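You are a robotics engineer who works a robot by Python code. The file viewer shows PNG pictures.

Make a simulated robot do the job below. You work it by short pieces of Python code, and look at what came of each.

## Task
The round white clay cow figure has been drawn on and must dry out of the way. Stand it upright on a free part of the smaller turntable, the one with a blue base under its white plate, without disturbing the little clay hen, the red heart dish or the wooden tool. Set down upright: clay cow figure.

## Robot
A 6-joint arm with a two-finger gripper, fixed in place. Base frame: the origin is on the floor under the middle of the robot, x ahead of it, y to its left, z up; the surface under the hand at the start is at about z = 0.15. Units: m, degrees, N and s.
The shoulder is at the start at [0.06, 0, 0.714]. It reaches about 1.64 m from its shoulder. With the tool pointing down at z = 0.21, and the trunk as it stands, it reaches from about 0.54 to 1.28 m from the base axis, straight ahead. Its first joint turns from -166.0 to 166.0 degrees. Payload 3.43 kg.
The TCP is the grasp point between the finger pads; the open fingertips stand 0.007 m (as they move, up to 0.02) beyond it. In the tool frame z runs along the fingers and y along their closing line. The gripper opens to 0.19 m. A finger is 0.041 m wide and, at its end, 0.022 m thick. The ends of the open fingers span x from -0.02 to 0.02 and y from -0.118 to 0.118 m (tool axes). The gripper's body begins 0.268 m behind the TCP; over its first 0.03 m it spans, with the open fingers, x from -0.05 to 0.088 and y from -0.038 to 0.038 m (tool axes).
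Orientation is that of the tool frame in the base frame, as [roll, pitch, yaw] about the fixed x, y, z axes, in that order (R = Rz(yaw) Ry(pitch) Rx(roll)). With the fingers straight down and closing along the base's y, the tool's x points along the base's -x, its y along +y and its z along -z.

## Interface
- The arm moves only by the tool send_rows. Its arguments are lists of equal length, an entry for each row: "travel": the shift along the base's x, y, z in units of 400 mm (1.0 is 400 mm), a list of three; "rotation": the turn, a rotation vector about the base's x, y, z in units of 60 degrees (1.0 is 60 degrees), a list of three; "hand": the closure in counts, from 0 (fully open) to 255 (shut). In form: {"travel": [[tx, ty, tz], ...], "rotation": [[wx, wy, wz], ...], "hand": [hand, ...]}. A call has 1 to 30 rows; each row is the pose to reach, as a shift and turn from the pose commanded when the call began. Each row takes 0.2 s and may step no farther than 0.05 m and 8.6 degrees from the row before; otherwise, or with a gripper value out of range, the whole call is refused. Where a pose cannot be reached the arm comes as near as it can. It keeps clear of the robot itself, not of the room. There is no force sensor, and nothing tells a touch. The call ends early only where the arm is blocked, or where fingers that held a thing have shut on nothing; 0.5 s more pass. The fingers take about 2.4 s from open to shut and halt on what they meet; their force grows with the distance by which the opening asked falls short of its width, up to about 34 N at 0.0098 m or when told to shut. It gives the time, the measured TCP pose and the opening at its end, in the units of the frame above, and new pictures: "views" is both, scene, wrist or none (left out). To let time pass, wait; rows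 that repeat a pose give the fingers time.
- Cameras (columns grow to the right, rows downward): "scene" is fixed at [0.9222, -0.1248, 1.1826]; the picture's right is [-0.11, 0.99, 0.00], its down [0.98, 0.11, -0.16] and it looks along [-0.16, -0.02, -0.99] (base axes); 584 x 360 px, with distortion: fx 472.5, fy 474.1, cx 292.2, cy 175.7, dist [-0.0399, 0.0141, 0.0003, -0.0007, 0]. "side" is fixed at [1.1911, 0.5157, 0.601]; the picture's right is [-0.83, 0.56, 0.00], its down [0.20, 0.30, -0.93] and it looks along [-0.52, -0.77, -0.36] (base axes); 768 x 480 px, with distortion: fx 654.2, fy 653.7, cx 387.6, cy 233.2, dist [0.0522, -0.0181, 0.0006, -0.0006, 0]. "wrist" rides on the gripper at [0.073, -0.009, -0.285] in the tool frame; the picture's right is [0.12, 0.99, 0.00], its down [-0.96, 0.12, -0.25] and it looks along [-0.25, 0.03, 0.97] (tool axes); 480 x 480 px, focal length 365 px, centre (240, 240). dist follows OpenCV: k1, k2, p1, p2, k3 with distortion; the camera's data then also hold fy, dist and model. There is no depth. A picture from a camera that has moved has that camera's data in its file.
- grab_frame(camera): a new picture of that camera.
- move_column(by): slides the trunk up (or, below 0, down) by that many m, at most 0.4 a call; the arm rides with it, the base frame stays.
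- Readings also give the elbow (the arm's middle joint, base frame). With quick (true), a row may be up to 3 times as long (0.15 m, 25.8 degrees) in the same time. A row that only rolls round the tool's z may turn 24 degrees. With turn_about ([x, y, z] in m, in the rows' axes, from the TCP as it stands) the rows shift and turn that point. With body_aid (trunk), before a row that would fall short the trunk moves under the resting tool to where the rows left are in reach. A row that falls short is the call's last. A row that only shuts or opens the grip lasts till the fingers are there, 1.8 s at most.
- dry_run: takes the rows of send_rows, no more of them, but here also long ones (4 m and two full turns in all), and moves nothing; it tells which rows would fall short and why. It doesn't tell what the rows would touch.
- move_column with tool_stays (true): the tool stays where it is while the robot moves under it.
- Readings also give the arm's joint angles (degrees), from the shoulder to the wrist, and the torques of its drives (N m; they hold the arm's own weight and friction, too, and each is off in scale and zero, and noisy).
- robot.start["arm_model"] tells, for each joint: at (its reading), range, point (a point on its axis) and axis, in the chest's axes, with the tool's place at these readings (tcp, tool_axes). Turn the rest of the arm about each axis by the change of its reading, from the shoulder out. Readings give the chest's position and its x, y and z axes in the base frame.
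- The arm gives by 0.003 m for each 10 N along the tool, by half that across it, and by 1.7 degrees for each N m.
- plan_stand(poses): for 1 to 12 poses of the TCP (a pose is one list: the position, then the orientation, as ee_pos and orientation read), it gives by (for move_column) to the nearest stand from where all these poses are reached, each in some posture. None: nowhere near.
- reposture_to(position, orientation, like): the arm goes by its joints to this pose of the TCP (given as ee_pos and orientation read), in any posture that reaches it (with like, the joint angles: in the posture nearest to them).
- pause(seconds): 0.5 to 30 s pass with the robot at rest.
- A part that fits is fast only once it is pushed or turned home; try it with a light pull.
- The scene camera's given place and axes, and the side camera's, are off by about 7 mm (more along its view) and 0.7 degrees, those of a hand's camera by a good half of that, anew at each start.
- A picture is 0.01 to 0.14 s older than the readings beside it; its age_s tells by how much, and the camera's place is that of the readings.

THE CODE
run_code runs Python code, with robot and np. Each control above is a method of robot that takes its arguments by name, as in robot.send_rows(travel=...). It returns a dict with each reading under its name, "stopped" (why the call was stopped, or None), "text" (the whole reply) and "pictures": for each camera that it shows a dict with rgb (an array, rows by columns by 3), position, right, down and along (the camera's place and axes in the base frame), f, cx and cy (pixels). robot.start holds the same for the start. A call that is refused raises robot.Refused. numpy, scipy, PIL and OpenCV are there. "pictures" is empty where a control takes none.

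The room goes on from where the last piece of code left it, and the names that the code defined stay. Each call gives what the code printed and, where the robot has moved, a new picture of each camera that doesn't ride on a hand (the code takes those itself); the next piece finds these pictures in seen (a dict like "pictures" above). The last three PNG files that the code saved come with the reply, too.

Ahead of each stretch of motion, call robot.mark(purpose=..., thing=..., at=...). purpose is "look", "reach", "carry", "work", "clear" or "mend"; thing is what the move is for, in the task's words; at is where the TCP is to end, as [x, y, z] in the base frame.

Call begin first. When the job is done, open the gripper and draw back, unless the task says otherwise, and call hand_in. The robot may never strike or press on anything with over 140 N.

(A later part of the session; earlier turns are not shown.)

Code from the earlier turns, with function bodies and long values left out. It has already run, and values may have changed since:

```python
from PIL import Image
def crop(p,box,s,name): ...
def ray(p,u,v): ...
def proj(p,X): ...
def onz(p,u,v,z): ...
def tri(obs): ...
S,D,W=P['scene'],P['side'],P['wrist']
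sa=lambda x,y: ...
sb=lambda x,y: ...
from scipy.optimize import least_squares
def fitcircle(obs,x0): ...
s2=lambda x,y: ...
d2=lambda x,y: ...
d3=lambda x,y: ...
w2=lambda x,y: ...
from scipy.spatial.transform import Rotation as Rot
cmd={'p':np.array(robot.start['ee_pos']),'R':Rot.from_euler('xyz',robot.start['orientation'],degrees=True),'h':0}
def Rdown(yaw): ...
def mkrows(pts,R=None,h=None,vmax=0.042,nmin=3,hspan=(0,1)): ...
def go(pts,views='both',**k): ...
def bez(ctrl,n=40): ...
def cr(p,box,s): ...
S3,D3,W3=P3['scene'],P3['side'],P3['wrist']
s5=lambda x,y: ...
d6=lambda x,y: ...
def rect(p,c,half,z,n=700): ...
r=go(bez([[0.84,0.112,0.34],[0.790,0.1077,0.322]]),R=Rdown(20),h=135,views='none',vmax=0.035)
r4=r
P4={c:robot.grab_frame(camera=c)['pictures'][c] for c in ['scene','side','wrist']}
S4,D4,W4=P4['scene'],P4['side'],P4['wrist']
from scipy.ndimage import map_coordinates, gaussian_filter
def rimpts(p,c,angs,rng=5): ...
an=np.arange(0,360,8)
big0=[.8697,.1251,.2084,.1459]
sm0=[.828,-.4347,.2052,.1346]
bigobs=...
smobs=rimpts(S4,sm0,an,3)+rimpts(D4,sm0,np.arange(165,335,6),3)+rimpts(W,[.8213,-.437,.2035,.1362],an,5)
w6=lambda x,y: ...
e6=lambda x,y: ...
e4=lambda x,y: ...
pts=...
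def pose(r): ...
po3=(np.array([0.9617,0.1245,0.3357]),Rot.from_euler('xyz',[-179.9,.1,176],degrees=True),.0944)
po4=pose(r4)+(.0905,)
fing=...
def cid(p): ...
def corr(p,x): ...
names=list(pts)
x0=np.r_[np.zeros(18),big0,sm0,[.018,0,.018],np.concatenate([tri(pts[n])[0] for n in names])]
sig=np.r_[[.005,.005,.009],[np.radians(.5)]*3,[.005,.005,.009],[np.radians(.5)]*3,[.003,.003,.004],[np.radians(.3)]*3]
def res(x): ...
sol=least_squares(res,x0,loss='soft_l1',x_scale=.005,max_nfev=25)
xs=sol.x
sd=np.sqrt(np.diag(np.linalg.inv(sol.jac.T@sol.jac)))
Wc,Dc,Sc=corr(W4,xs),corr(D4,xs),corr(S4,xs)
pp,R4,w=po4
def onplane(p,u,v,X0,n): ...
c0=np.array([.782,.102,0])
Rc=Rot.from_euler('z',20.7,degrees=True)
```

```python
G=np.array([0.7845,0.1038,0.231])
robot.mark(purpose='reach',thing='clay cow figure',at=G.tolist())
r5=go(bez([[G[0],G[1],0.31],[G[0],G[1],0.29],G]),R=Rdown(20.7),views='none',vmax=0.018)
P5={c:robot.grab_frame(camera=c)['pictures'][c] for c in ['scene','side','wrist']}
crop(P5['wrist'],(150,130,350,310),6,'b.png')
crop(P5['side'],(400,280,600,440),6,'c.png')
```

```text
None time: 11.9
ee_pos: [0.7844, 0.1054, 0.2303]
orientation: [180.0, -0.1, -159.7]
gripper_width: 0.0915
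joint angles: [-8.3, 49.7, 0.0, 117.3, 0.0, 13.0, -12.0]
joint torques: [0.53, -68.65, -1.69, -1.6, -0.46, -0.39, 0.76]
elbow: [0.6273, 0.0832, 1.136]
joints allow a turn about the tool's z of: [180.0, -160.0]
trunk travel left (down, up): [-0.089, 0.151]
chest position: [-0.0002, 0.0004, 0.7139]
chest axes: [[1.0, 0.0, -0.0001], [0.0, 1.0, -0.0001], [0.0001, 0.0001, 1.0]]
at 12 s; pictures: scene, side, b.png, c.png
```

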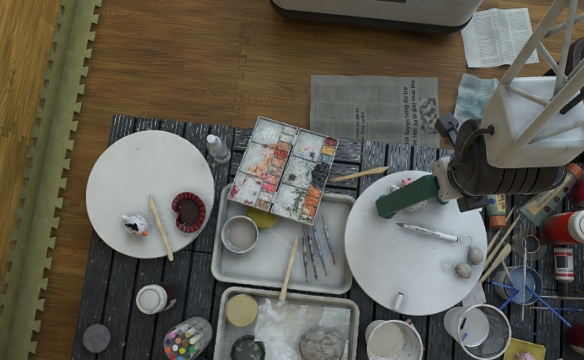

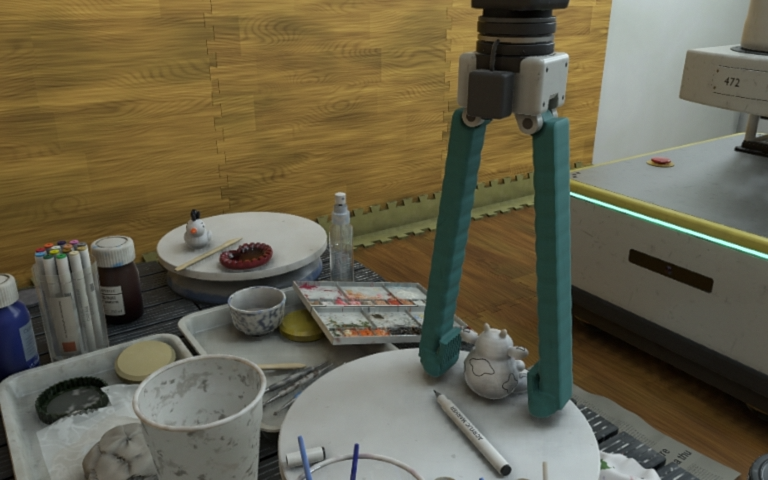

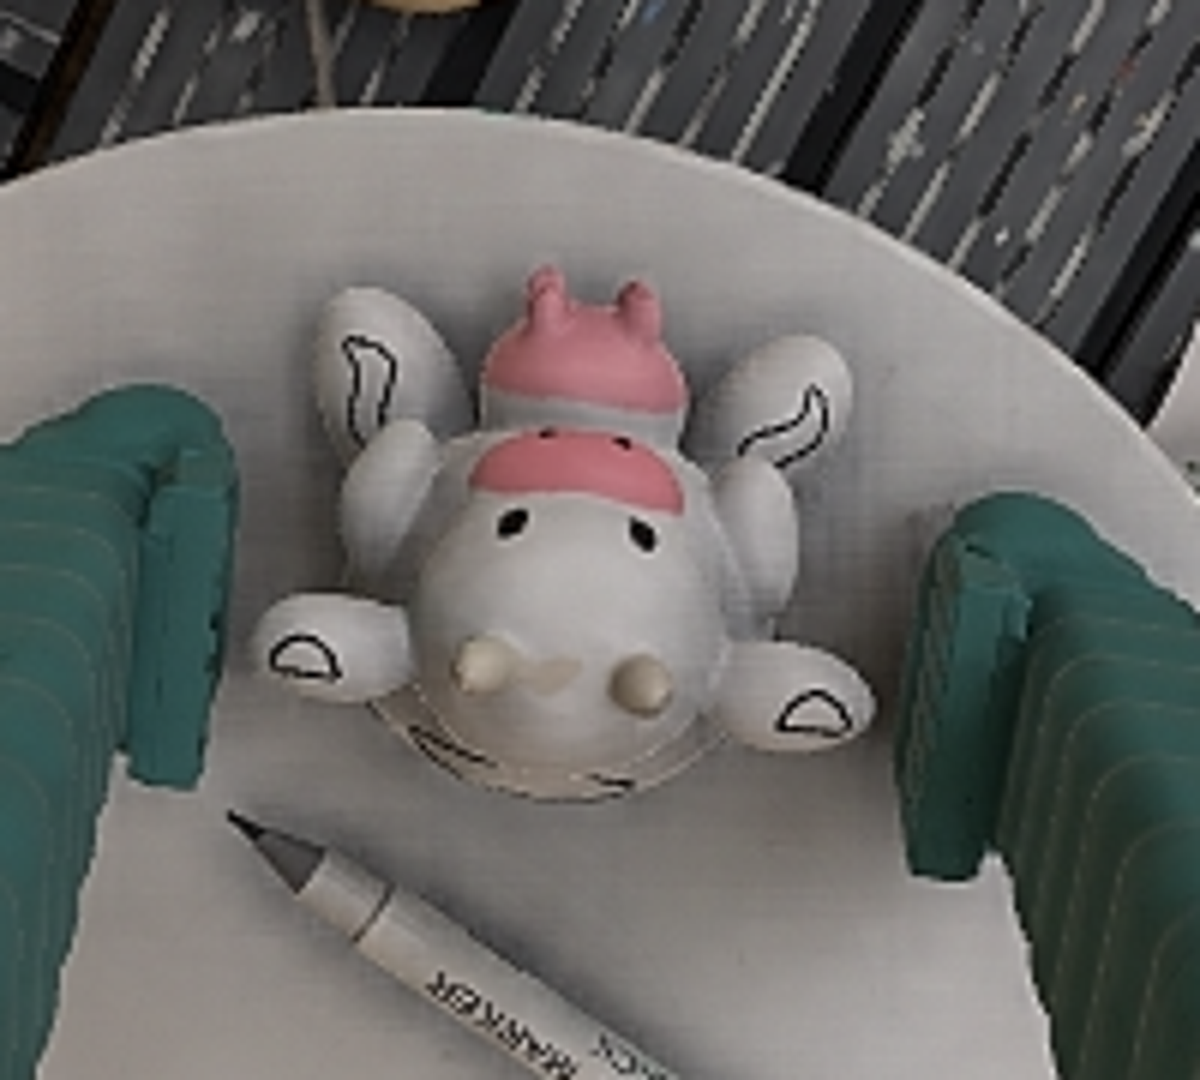

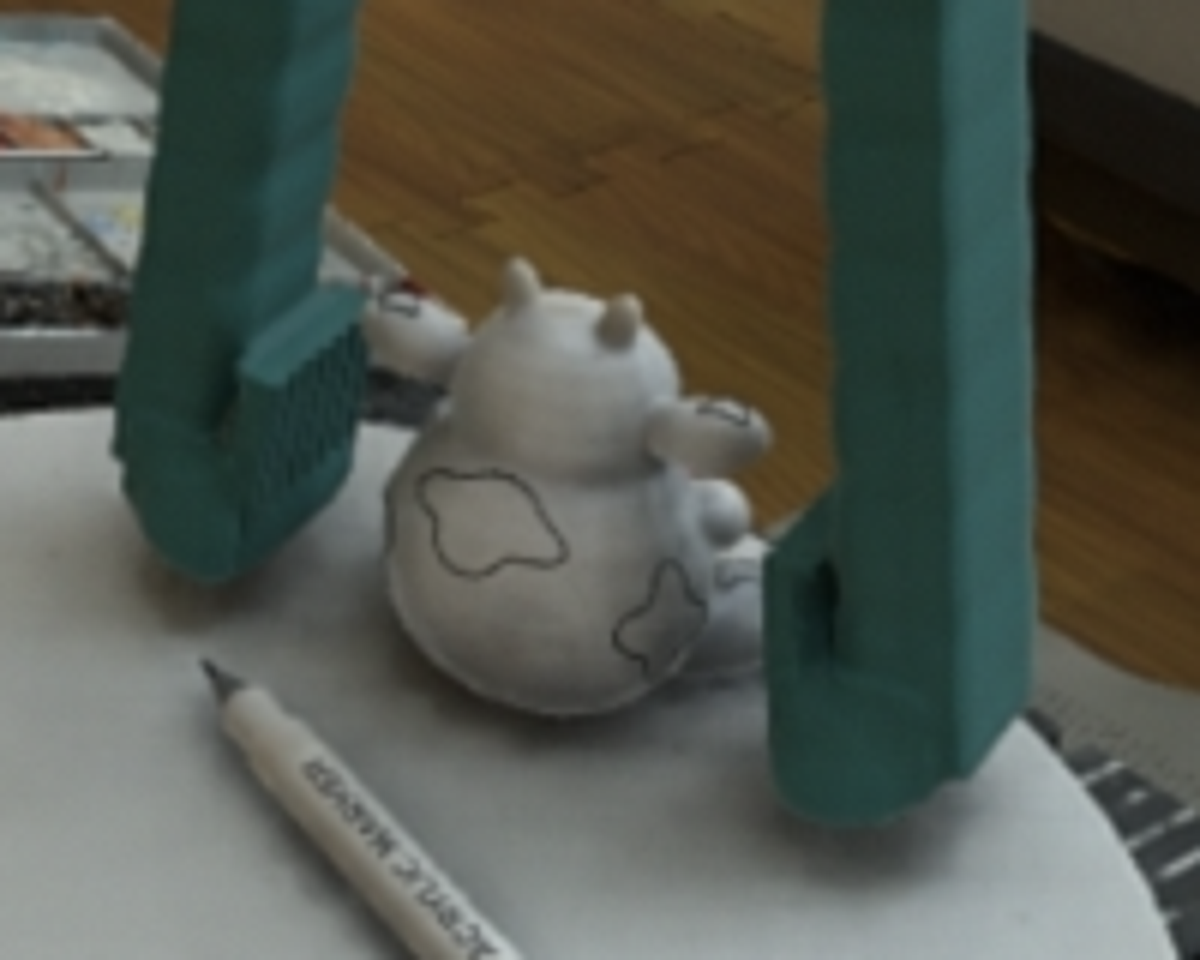

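```python
W3c,Sc0=corr(W3,xs),corr(S,xs)
print(tri([(W3c,307,316),(Dc,300,437)]),tri([(Sc0,*sa(860,770)[1:]),(Dc,300,437)]),tri([(Sc0,*sa(850,690)[1:]),(Dc,356.5,444)]),tri([(Sc0,*sa(880,615)[1:]),(Dc,356.5,444)]))
print(tri([(W3c,381,199),(Wc,302.5,402.5),(Sc0,492,282.5)]))
Cb=np.array([xs[18],xs[19],0])
def arcrows(A=160,Y=156.5,n=24,h=164):
    v=np.minimum(1,np.minimum((np.arange(n)+.6)/5,(n-np.arange(n)-.4)/5)); e=np.cumsum(v)/v.sum()
    X=[Cb+Rot.from_euler('z',A*a,degrees=True).apply(cmd['p']-Cb) for a in e]
    return dict(travel=[[0,0,0]]+[((x-cmd['p'])/.4).tolist() for x in X],rotation=[[0,0,0]]+[[0,0,Y*a/60] for a in e],hand=[h]*(n+1)),X[-1],np.diff(e).max()*Y
rows,E,mx=arcrows(); print(E,mx,robot.dry_run(**rows)['text'])
```

```text
(array([1.0371, 0.185 , 0.3166]), [0.0001, 0.0001]) (array([1.0365, 0.187 , 0.3178]), [0.0012, 0.0012]) (array([1.0094, 0.194 , 0.3028]), [0.0097, 0.0097]) (array([0.9989, 0.1962, 0.3012]), [0.0005, 0.0005])
(array([0.932 , 0.2504, 0.2806]), [0.0004, 0.0004, 0.0007])
[0.9469 0.1086 0.231 ] 8.151041666666673 every row is in reach
at 12 s; pictures: scene, side
```

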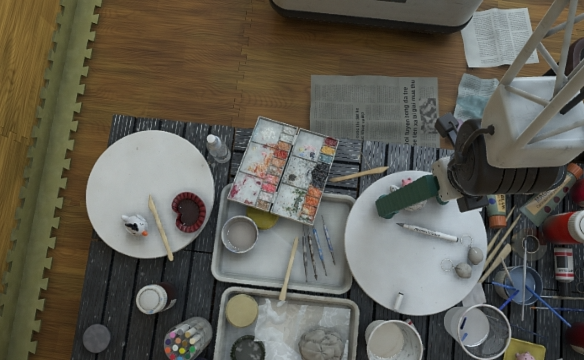

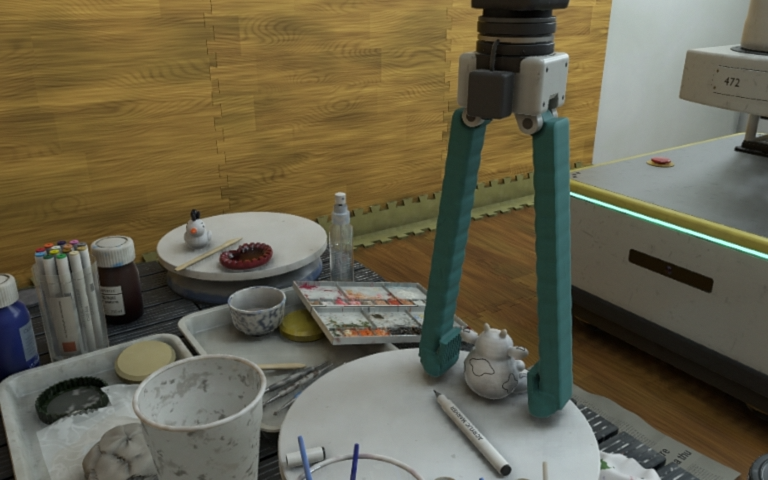

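```python
robot.mark(purpose='mend',thing='large turntable with the clay cow figure',at=E.tolist())
r6=robot.send_rows(views='none',**rows); print(r6['stopped'],r6['text'])
cmd.update(p=E,R=Rdown(20.7+156.5),h=164)
P6={c:robot.grab_frame(camera=c)['pictures'][c] for c in ['scene','side','wrist']}
crop(P6['wrist'],(0,0,480,480),2,'a.png')
crop(P6['wrist'],(150,130,350,310),6,'b.png')
B3=(250,320,620,480)
Image.fromarray(np.vstack([cr(D,B3,3),cr(P6['side'],B3,3)])).save('c.png')
```

```text
None time: 17.8
ee_pos: [0.946, 0.1094, 0.2309]
orientation: [179.8, 0.2, -2.9]
gripper_width: 0.0678
joint angles: [-7.2, 55.6, 0.0, 96.1, -0.3, 28.6, -169.7]
joint torques: [-0.83, -78.37, -0.72, -7.38, -0.5, -0.83, 0.6]
elbow: [0.6675, 0.0751, 1.0737]
joints allow a turn about the tool's z of: [340.0, 0.0]
trunk travel left (down, up): [-0.089, 0.151]
chest position: [-0.0002, 0.0004, 0.7138]
chest axes: [[1.0, 0.0, -0.0001], [0.0, 1.0, -0.0001], [0.0001, 0.0001, 1.0]]
at 18 s; pictures: scene, side, a.png, b.png, c.png
```

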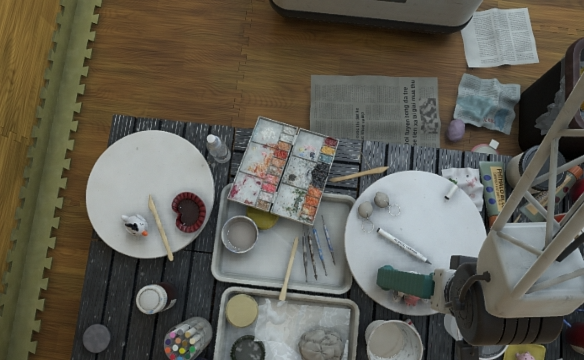

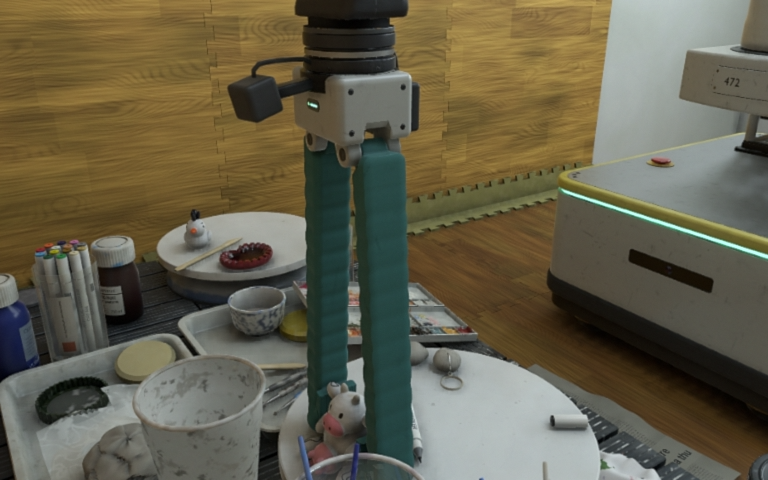

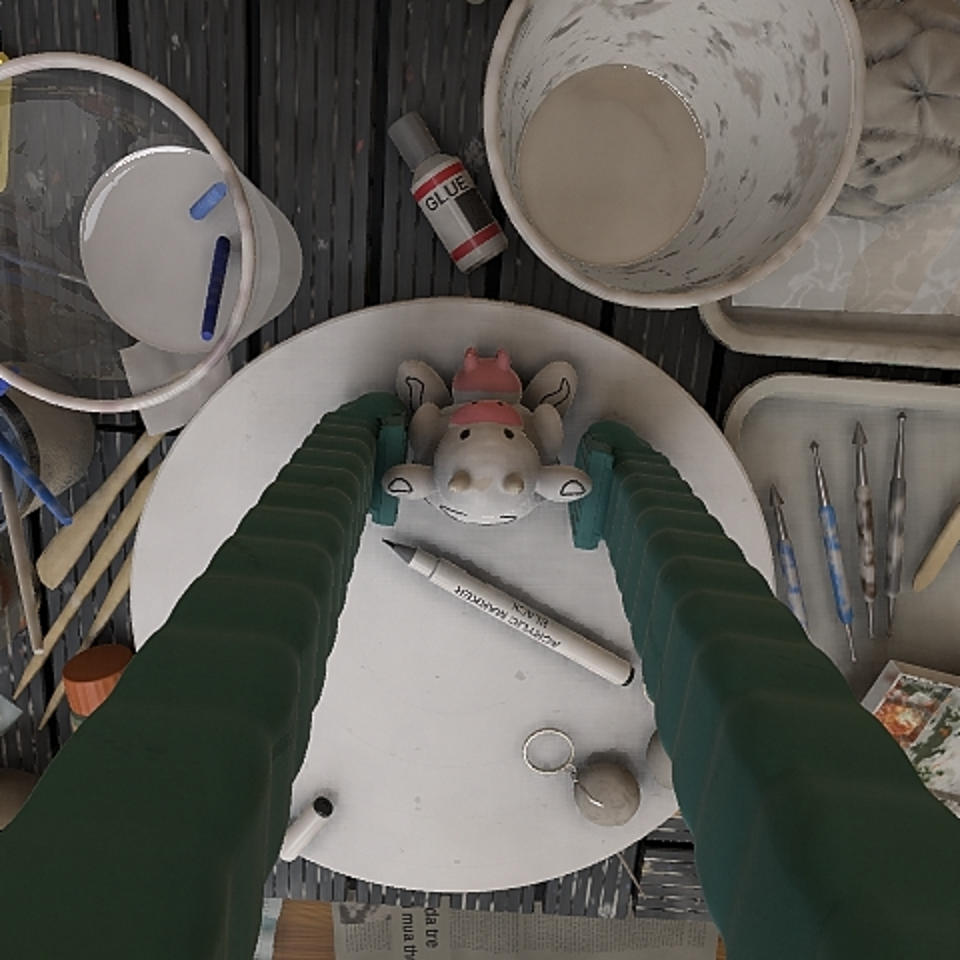

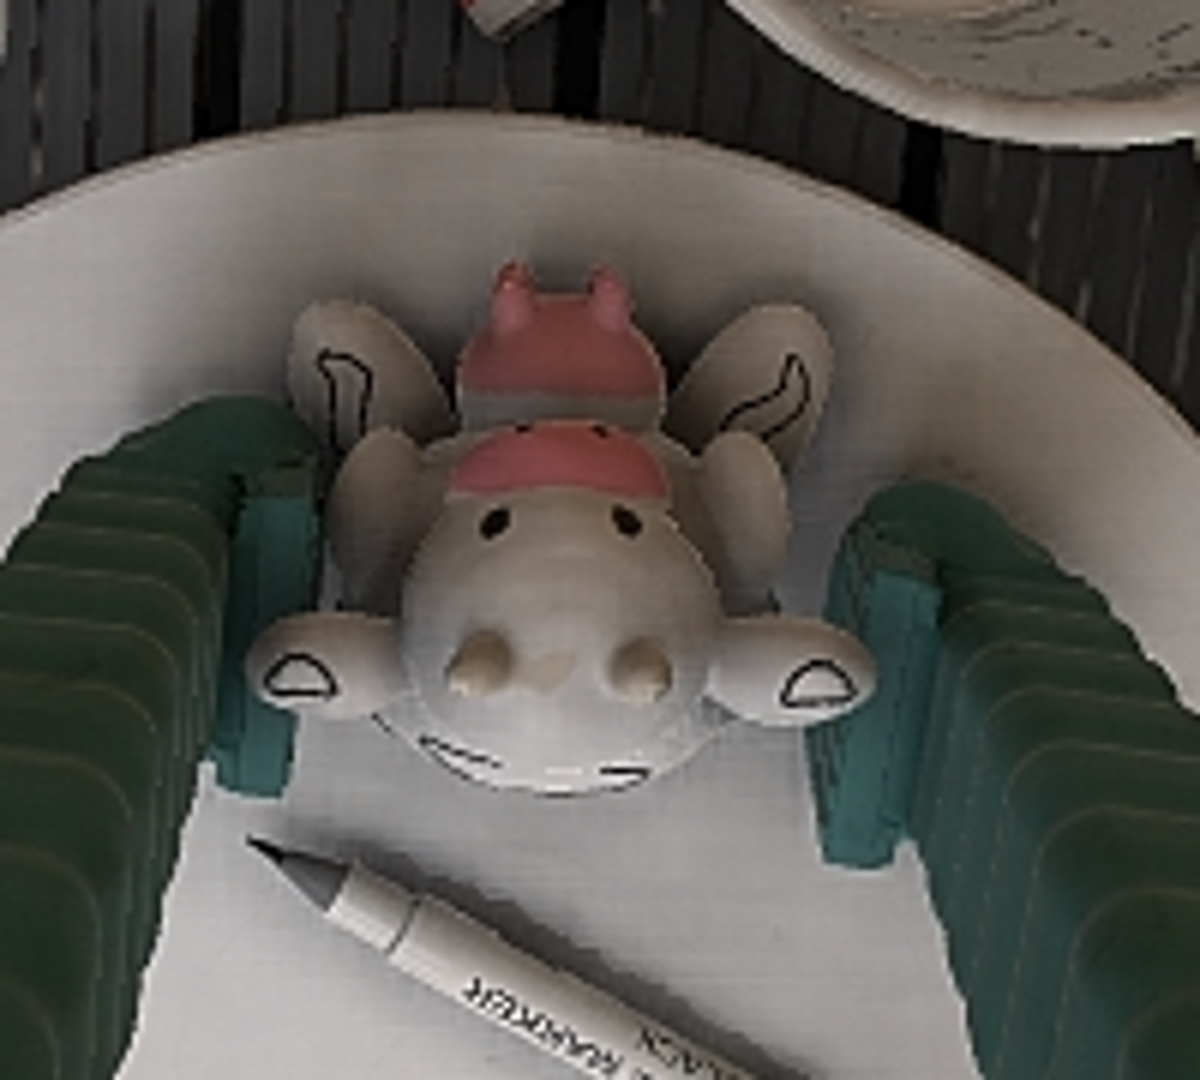

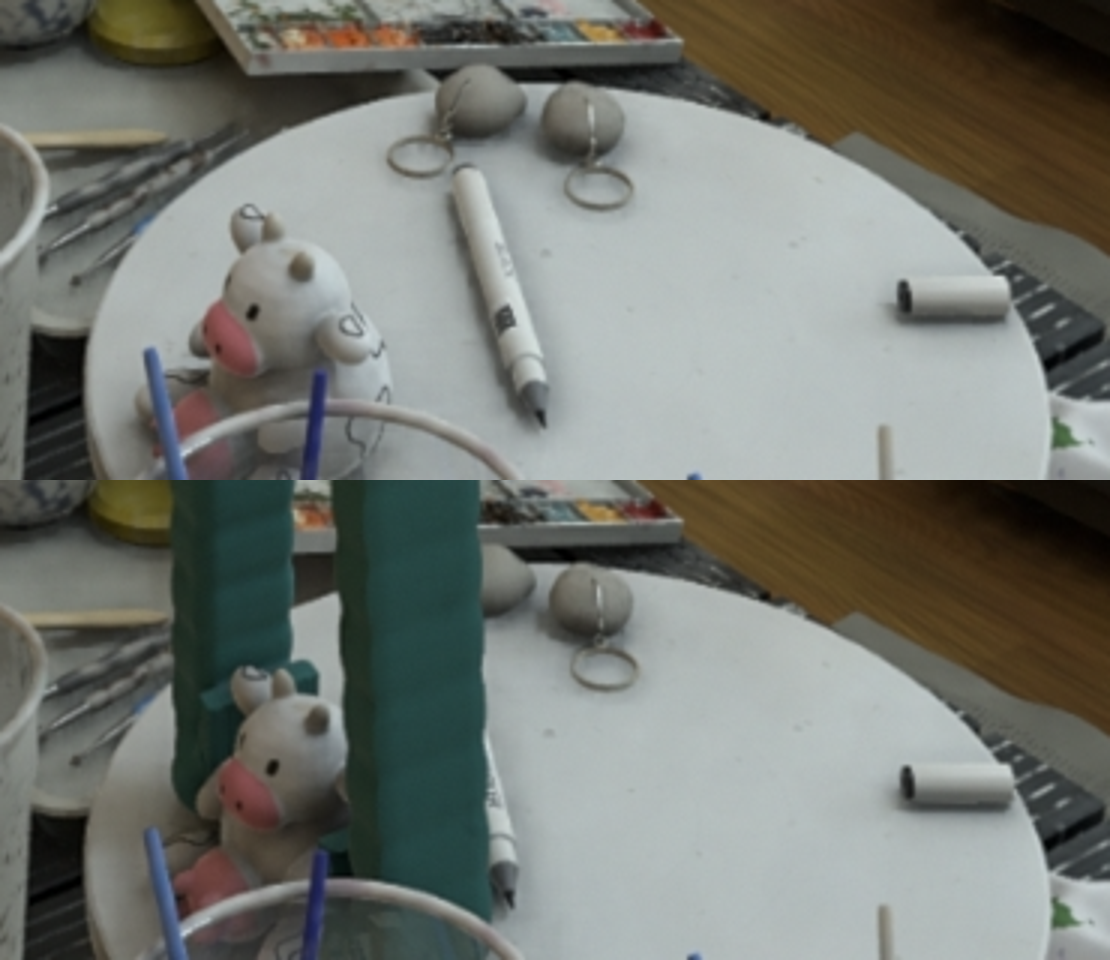

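```python
robot.mark(purpose='reach',thing='clay cow figure',at=E.tolist())
r7=robot.send_rows(travel=[[0,0,0]],rotation=[[0,0,0]],hand=[185]); cmd['h']=185; print(r7['stopped'],r7['text'])
P7={c:robot.grab_frame(camera=c)['pictures'][c] for c in ['side','wrist']}
crop(P7['wrist'],(150,130,350,310),6,'b.png')
T=np.array([0.779,-0.479,0.2305])
print('hen tail',onz(Sc0,*s2(312,638)[1:],.235),'dish',onz(Sc0,*s2(712,612)[1:],.215))
path=bez([[E[0],E[1],0.31],[E[0],E[1],0.37],[T[0],T[1],0.39],[T[0],T[1],0.33],[T[0],T[1],0.265]],80)
rows,_=mkrows(path,R=Rdown(50),vmax=0.038); print(len(rows['hand']),robot.dry_run(**rows)['text'])
print(np.c_[np.array(rows['travel'])*.4+cmd['p'],np.array(rows['rotation'])[:,2]*60])
```

```text
None time: 18.8
ee_pos: [0.9456, 0.1098, 0.2312]
orientation: [179.9, 0.1, -2.9]
gripper_width: 0.0572
joint angles: [-7.1, 55.5, 0.0, 96.4, -0.2, 28.1, -169.8]
joint torques: [-0.89, -77.68, -0.53, -7.6, -0.58, -0.46, 0.45]
elbow: [0.6655, 0.0753, 1.0728]
joints allow a turn about the tool's z of: [340.0, 0.0]
trunk travel left (down, up): [-0.089, 0.151]
chest position: [-0.0002, 0.0004, 0.7139]
chest axes: [[1.0, 0.0, -0.0001], [0.0, 1.0, -0.0001], [0.0001, 0.0001, 1.0]]
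hen tail [ 0.8825 -0.4782  0.235 ] dish [ 0.8576 -0.35    0.215 ]
28 every row is in reach
[[   0.9469    0.1086    0.2336   -0.4751]
 [   0.9468    0.1085    0.2413   -1.8542]
 [   0.9465    0.1074    0.2536   -4.0677]
 [   0.9453    0.1031    0.2694   -7.0461]
 [   0.9421    0.092     0.2862  -10.7198]
 [   0.937     0.074     0.3009  -15.0192]
 [   0.9304    0.0508    0.313   -19.875 ]
 [   0.9227    0.0239    0.3229  -25.2175]
 [   0.9142   -0.0058    0.3311  -30.9772]
 [   0.905    -0.0378    0.3378  -37.0845]
 [   0.8954   -0.0715    0.3432  -43.47  ]
 [   0.8854   -0.1065    0.3475  -50.0641]
 [   0.8752   -0.1424    0.3506  -56.7973]
 [   0.8648   -0.1787    0.3527  -63.6   ]
 [   0.8544   -0.2151    0.3538  -70.4027]
 [   0.8441   -0.251     0.3538  -77.1359]
 [   0.8341   -0.2863    0.3526  -83.73  ]
 [   0.8243   -0.3203    0.3504  -90.1155]
 [   0.8151   -0.3528    0.3469  -96.2228]
 [   0.8064   -0.3832    0.3421 -101.9825]
 [   0.7984   -0.4111    0.3356 -107.325 ]
 [   0.7914   -0.4357    0.3271 -112.1808]
 [   0.7855   -0.4561    0.3162 -116.4802]
 [   0.7815   -0.4704    0.3023 -120.1539]
 [   0.7795   -0.4771    0.2875 -123.1323]
 [   0.7791   -0.4788    0.2753 -125.3458]
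 [   0.779    -0.479     0.2676 -126.7249]
 [   0.779    -0.479     0.265  -127.2   ]]
at 19 s; pictures: scene, side, b.png
```

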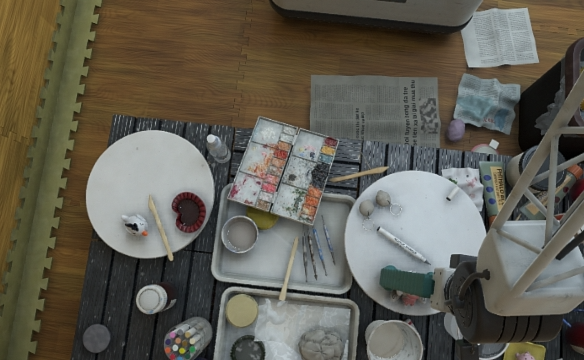

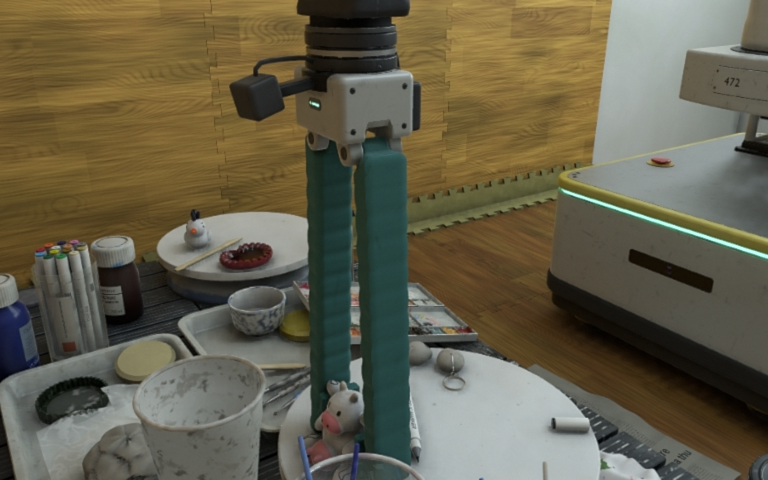

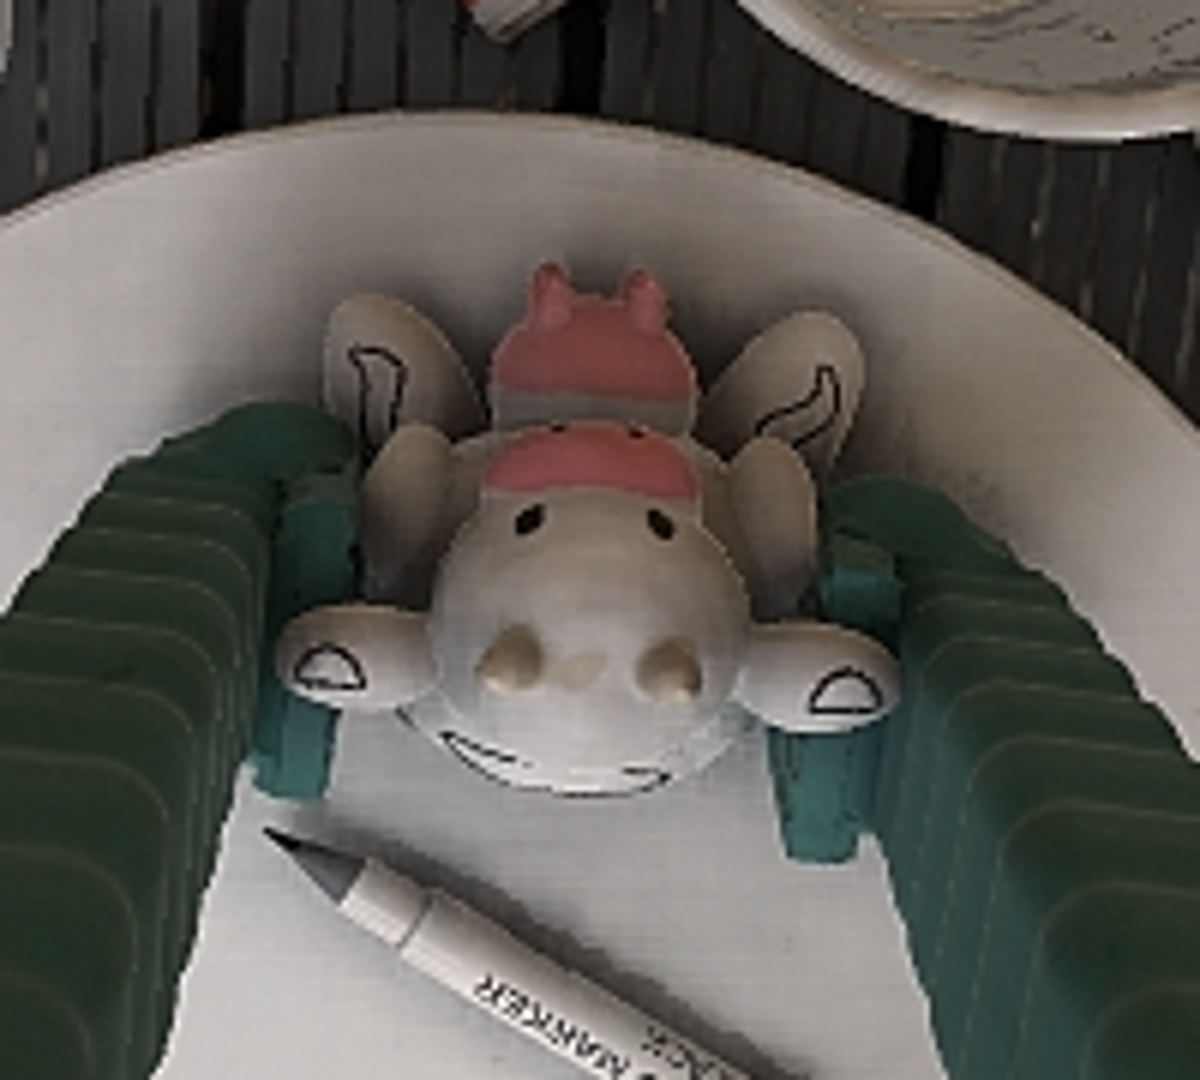

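```python
robot.mark(purpose='carry',thing='clay cow figure',at=T.tolist())
r8=go(path,R=Rdown(50),vmax=0.038,views='none')
P8={c:robot.grab_frame(camera=c)['pictures'][c] for c in ['scene','side','wrist']}
crop(P8['wrist'],(0,0,480,480),2,'a.png')
crop(P8['wrist'],(150,130,350,310),6,'b.png')
crop(P8['side'],(140,130,380,310),5,'c.png')
```

```text
None time: 24.9
ee_pos: [0.7786, -0.4773, 0.265]
orientation: [179.7, 0.0, -130.2]
gripper_width: 0.0572
joint angles: [33.5, 52.0, 0.0, 100.6, 0.0, 27.7, -83.3]
joint torques: [-0.2, -77.16, -1.73, -7.16, -0.22, -0.76, 0.53]
elbow: [0.5477, -0.3269, 1.113]
joints allow a turn about the tool's z of: [250.0, -90.0]
trunk travel left (down, up): [-0.089, 0.151]
chest position: [-0.0002, 0.0002, 0.7138]
chest axes: [[1.0, 0.0, -0.0002], [0.0, 1.0, 0.0002], [0.0002, -0.0002, 1.0]]
at 25 s; pictures: scene, side, a.png, b.png, c.png
```

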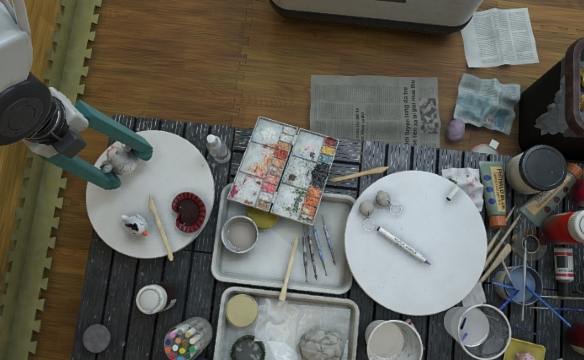

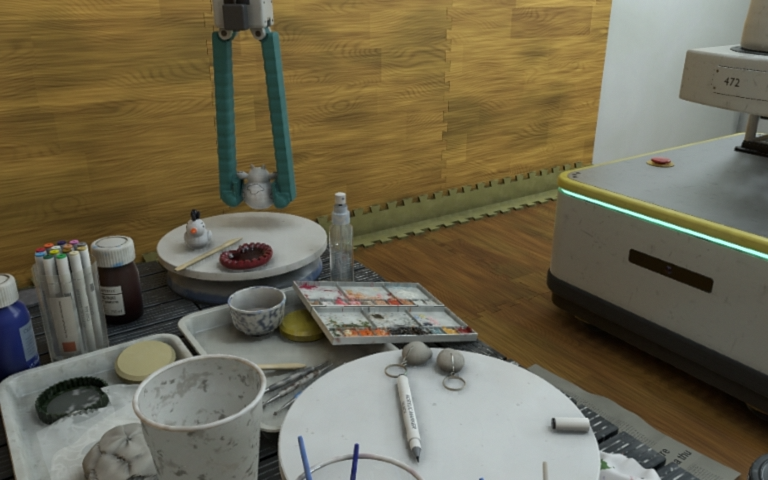

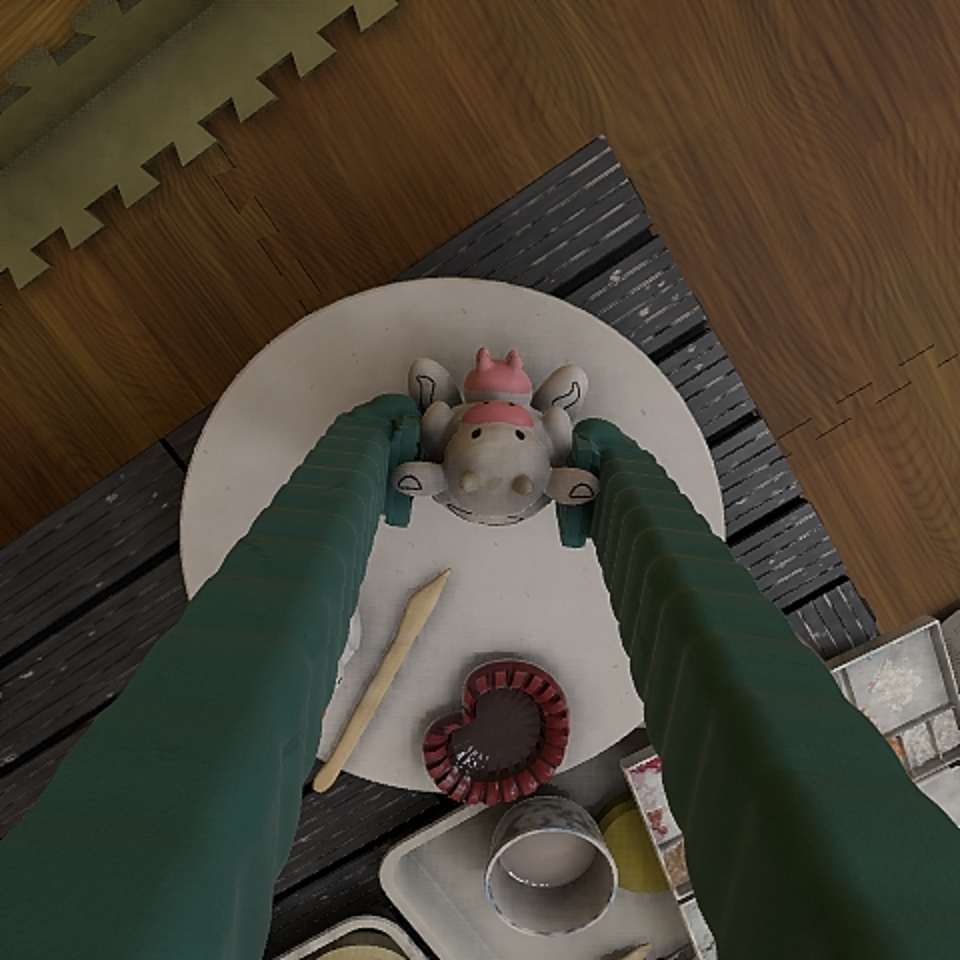

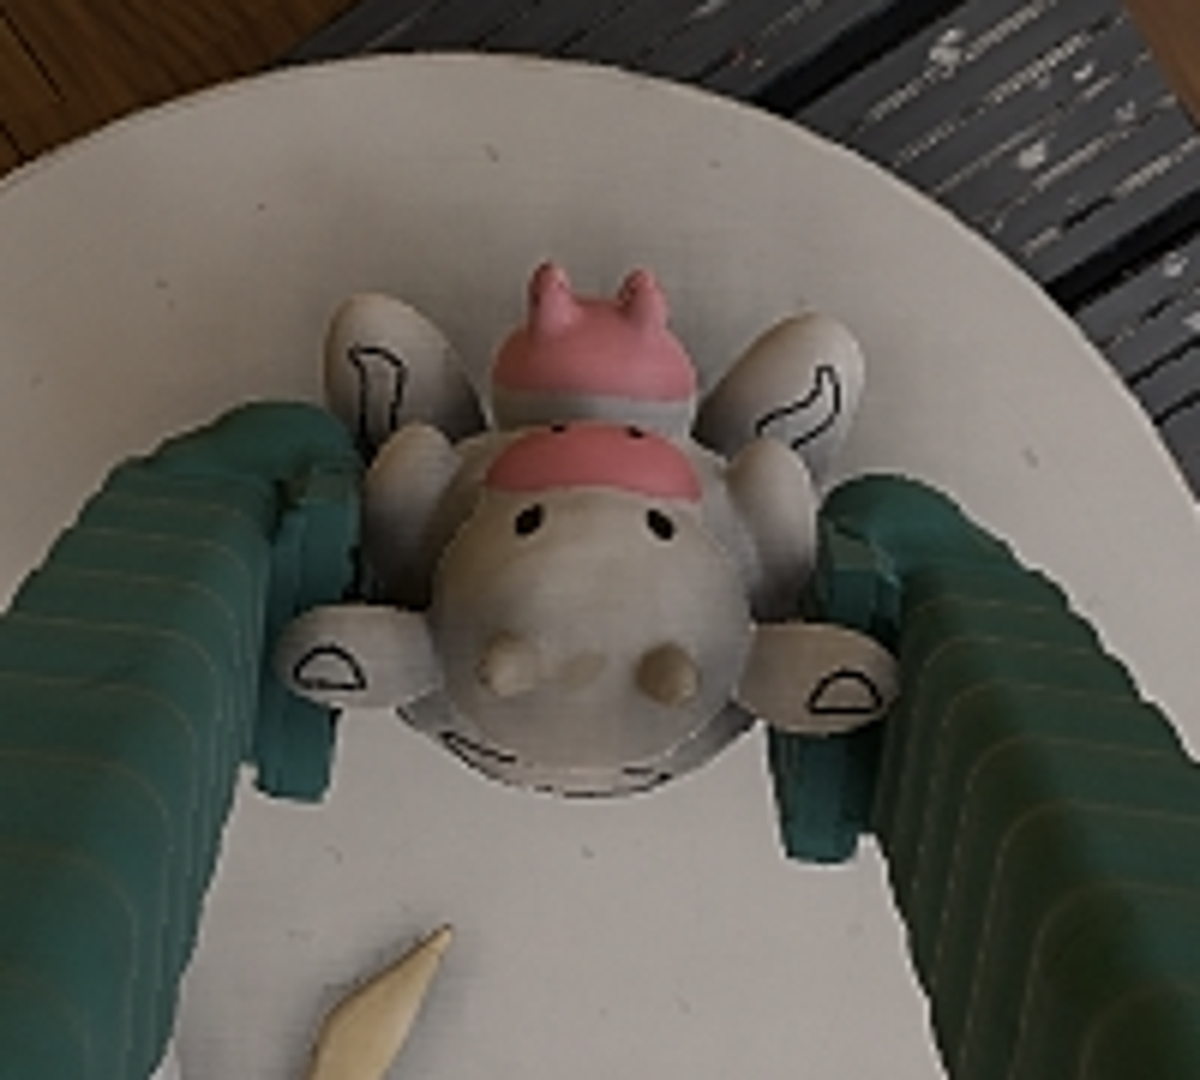

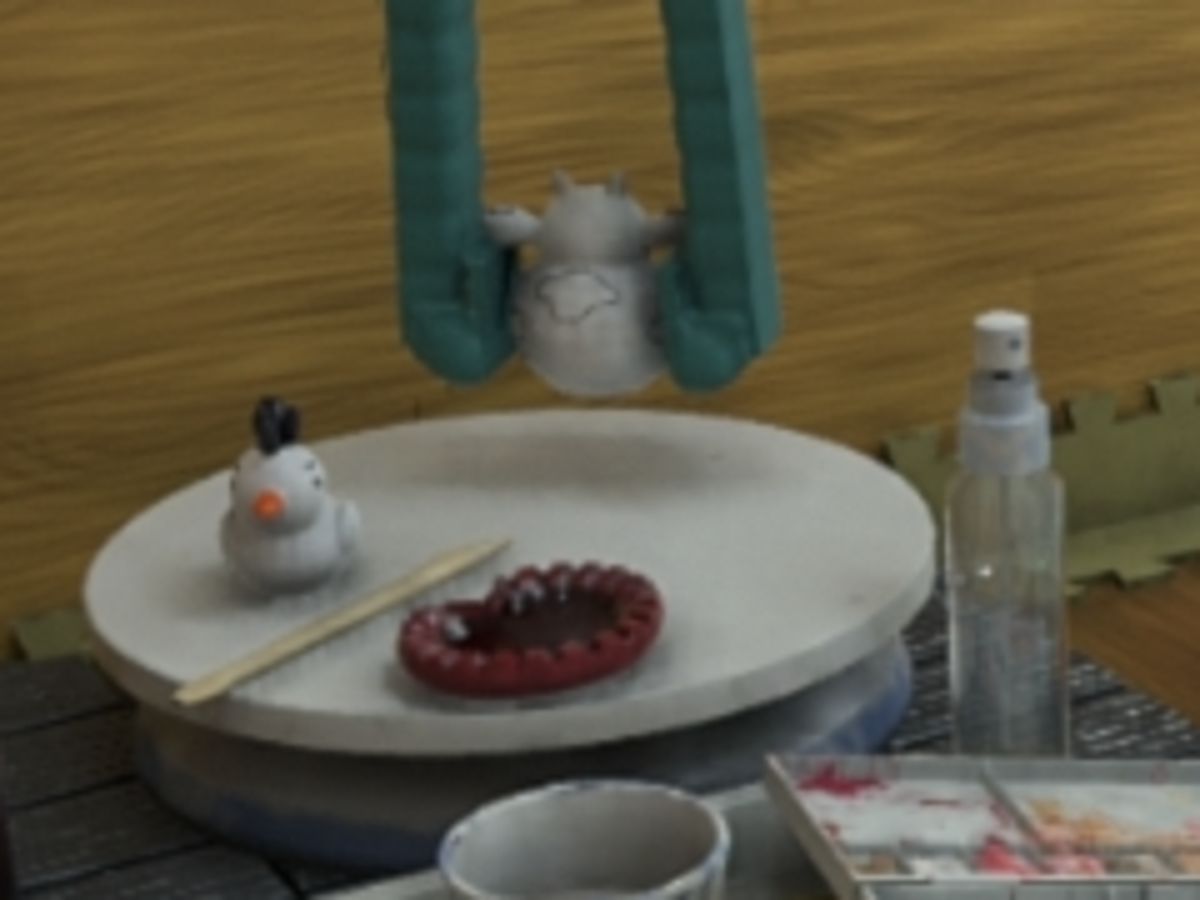

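```python
W8=corr(P8['wrist'],xs)
f5=lambda x,y:(Dc,140+(x+.5)/5-.5,130+(y+.5)/5-.5)
print(tri([f5(562,180),(W8,*w6(505,668)[1:])]),tri([f5(617,182),(W8,*w6(672,680)[1:])]),'expected z',0.2795-0.2312+0.265)
print(tri([f5(511,541),(W8,*w6(449,926)[1:])]))
ob=[(W8,u,v) for _,u,v in rimpts(W8,xs[22:26],np.arange(130,320,6),4)]
od=[(Dc,u,v) for p,u,v in smobs if cid(p)==1]
print(fitcircle(ob+od,xs[22:26])[0])
```

```text
(array([ 0.7822, -0.4898,  0.3116]), [0.0005, 0.0005]) (array([ 0.7674, -0.4783,  0.3115]), [0.0006, 0.0006]) expected z 0.3133
(array([ 0.8301, -0.436 ,  0.2098]), [0.0008, 0.0008])
[ 0.8259 -0.438   0.2068  0.135 ]
at 25 s; pictures: none, as the robot has not moved
```

```python
T[2]=0.231
robot.mark(purpose='carry',thing='clay cow figure',at=T.tolist())
r9=go([T],vmax=0.009,views='none')
P9={c:robot.grab_frame(camera=c)['pictures'][c] for c in ['side','wrist']}
crop(P9['wrist'],(150,130,350,310),6,'b.png')
crop(P9['side'],(190,160,320,260),9,'c.png')
```

```text
None time: 26.4
ee_pos: [0.7805, -0.477, 0.2313]
orientation: [179.7, -0.1, -130.2]
gripper_width: 0.0572
joint angles: [33.5, 54.3, 0.0, 100.3, -0.1, 25.7, -83.2]
joint torques: [-0.57, -77.09, -0.84, -7.94, -0.5, -0.65, 0.7]
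elbow: [0.5612, -0.3345, 1.0883]
joints allow a turn about the tool's z of: [250.0, -90.0]
trunk travel left (down, up): [-0.089, 0.151]
chest position: [-0.0002, 0.0002, 0.7139]
chest axes: [[1.0, 0.0, -0.0001], [0.0, 1.0, 0.0002], [0.0001, -0.0002, 1.0]]
at 26 s; pictures: scene, side, b.png, c.png
```

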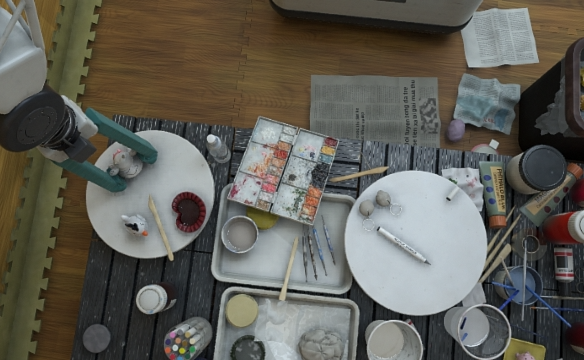

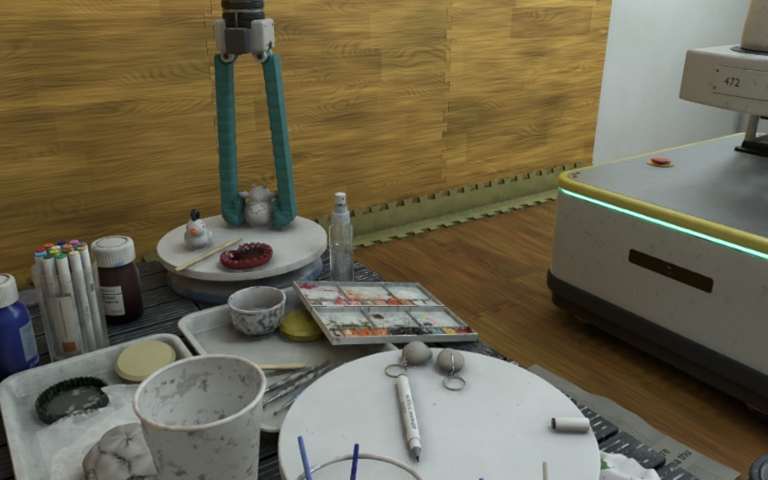

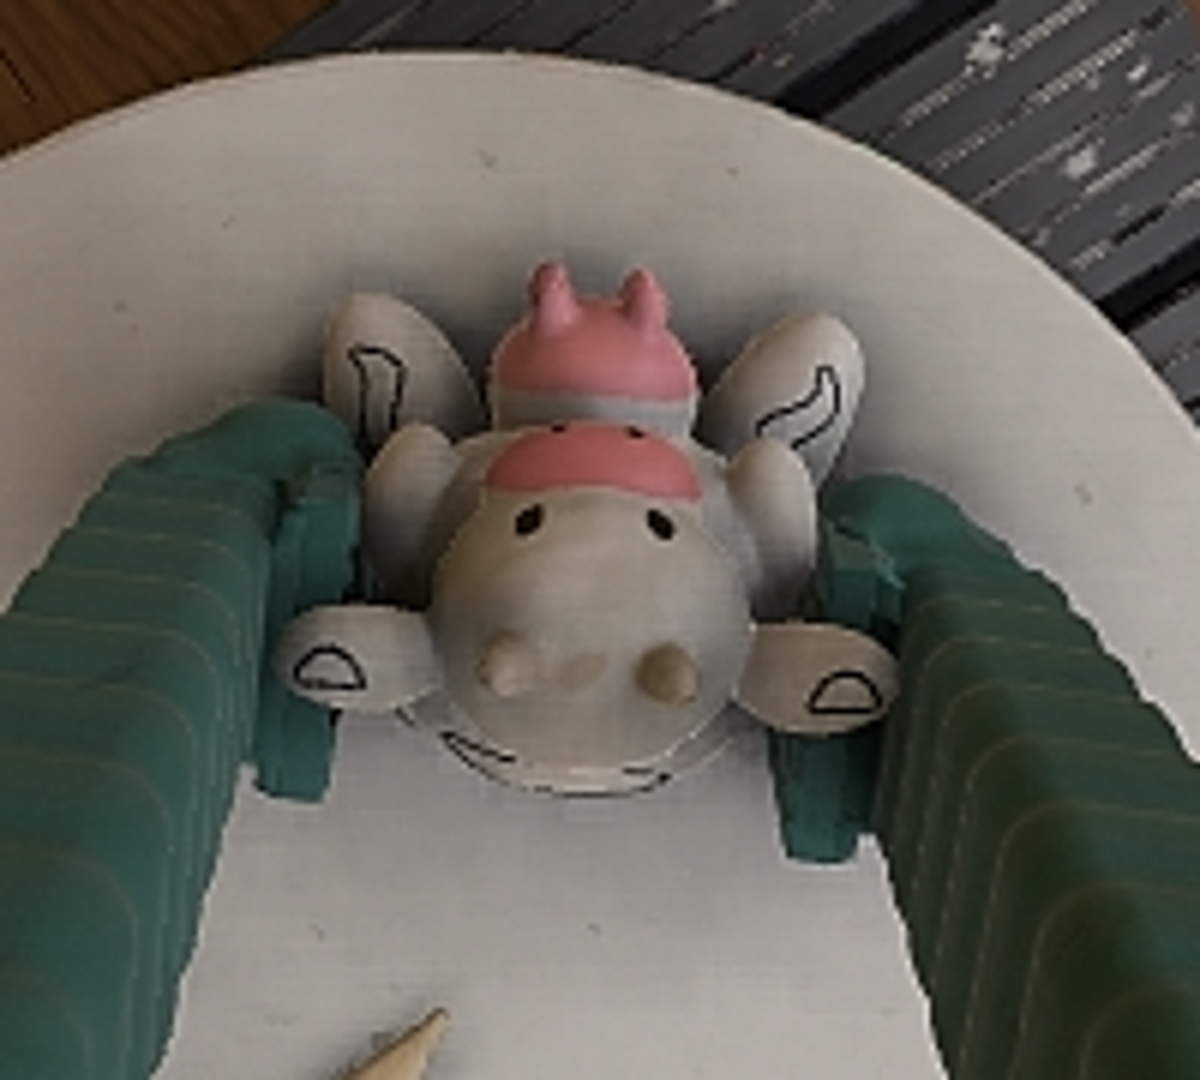

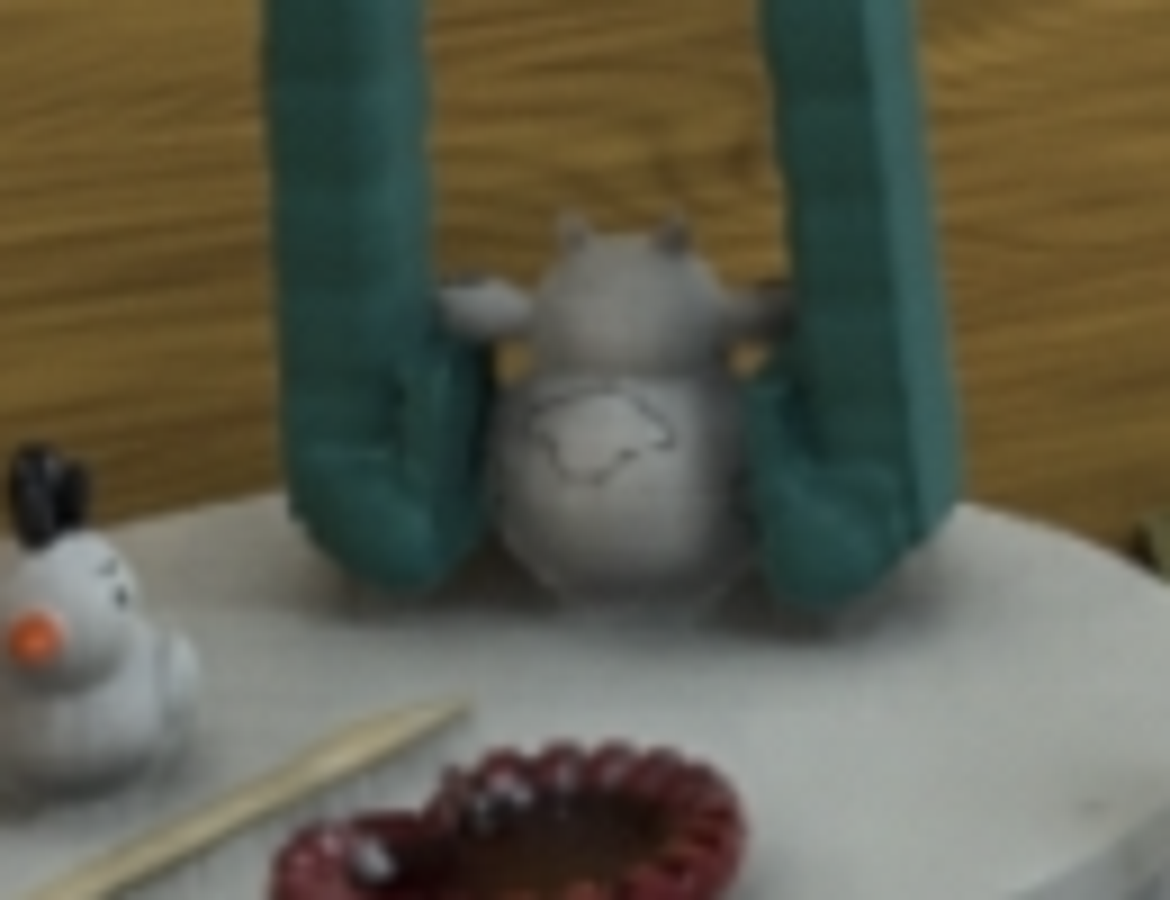

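```python
W9=corr(P9['wrist'],xs); W7=corr(P7['wrist'],xs)
g9=lambda x,y:(Dc,190+(x+.5)/9-.5,160+(y+.5)/9-.5)
print('horns',tri([g9(571,226),(W9,*w6(505,668)[1:])]),tri([g9(673,228),(W9,*w6(672,680)[1:])]))
print('ears',tri([g9(468,281),(W9,*w6(330,670)[1:])]),tri([g9(778,287),(W9,*w6(846,695)[1:])]))
for Wk,c in((W9,xs[22:26]),(W7,xs[18:22])):
    ob=rimpts(Wk,c,np.arange(0,360,4),4)
    f=lambda x:[np.linalg.norm(onz(Wk,u,v,x[2])[:2]-x[:2])-c[3] for _,u,v in ob]
    s=least_squares(f,c[:3],loss='soft_l1',f_scale=.0004); print(len(ob),s.x,np.median(abs(s.fun)))
```

```text
horns (array([ 0.7827, -0.4898,  0.2784]), [0.0007, 0.0007]) (array([ 0.7676, -0.4783,  0.2785]), [0.0004, 0.0004])
ears (array([ 0.8009, -0.4984,  0.2684]), [0.0001, 0.0001]) (array([ 0.7531, -0.4632,  0.2686]), [0.0011, 0.0011])
61 [ 0.8259 -0.4378  0.2081] 0.00011724644248523042
66 [0.8655 0.122  0.2093] 0.0001976891369905448
at 26 s; pictures: none, as the robot has not moved
```

```python
U=np.array([T[0],T[1],0.40])
robot.mark(purpose='clear',thing='clay cow figure',at=U.tolist())
r10=robot.send_rows(travel=[[0,0,-.0008/.4]]*2,rotation=[[0,0,0]]*2,hand=[178,126]); cmd['h']=126; cmd['p']=cmd['p']+[0,0,-.0008]
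print(r10['stopped'],r10['gripper_width'],r10['ee_pos'])
if r10['gripper_width']>0.088:
    r11=go([U],vmax=0.03,views='none')
P11={c:robot.grab_frame(camera=c)['pictures'][c] for c in ['scene','side','wrist']}
crop(P11['wrist'],(0,0,480,480),2,'a.png')
crop(P11['side'],(140,130,380,310),5,'b.png')
B4=(60,100,584,360)
Image.fromarray(np.vstack([cr(S,B4,3),cr(P11['scene'],B4,3)])).save('c.png')
```

```text
None 0.0964 [0.7793, -0.4764, 0.2289]
None time: 29.5
ee_pos: [0.779, -0.4764, 0.4012]
orientation: [179.8, 0.0, -130.2]
gripper_width: 0.0964
joint angles: [33.6, 43.2, 0.0, 100.0, 0.0, 37.0, -83.3]
joint torques: [-1.62, -71.23, -1.12, -10.49, -0.25, -0.67, 0.44]
elbow: [0.4918, -0.288, 1.1962]
joints allow a turn about the tool's z of: [250.0, -90.0]
trunk travel left (down, up): [-0.089, 0.151]
chest position: [-0.0002, 0.0003, 0.7138]
chest axes: [[1.0, 0.0, -0.0001], [0.0, 1.0, 0.0002], [0.0001, -0.0002, 1.0]]
at 29 s; pictures: scene, side, a.png, b.png, c.png
```

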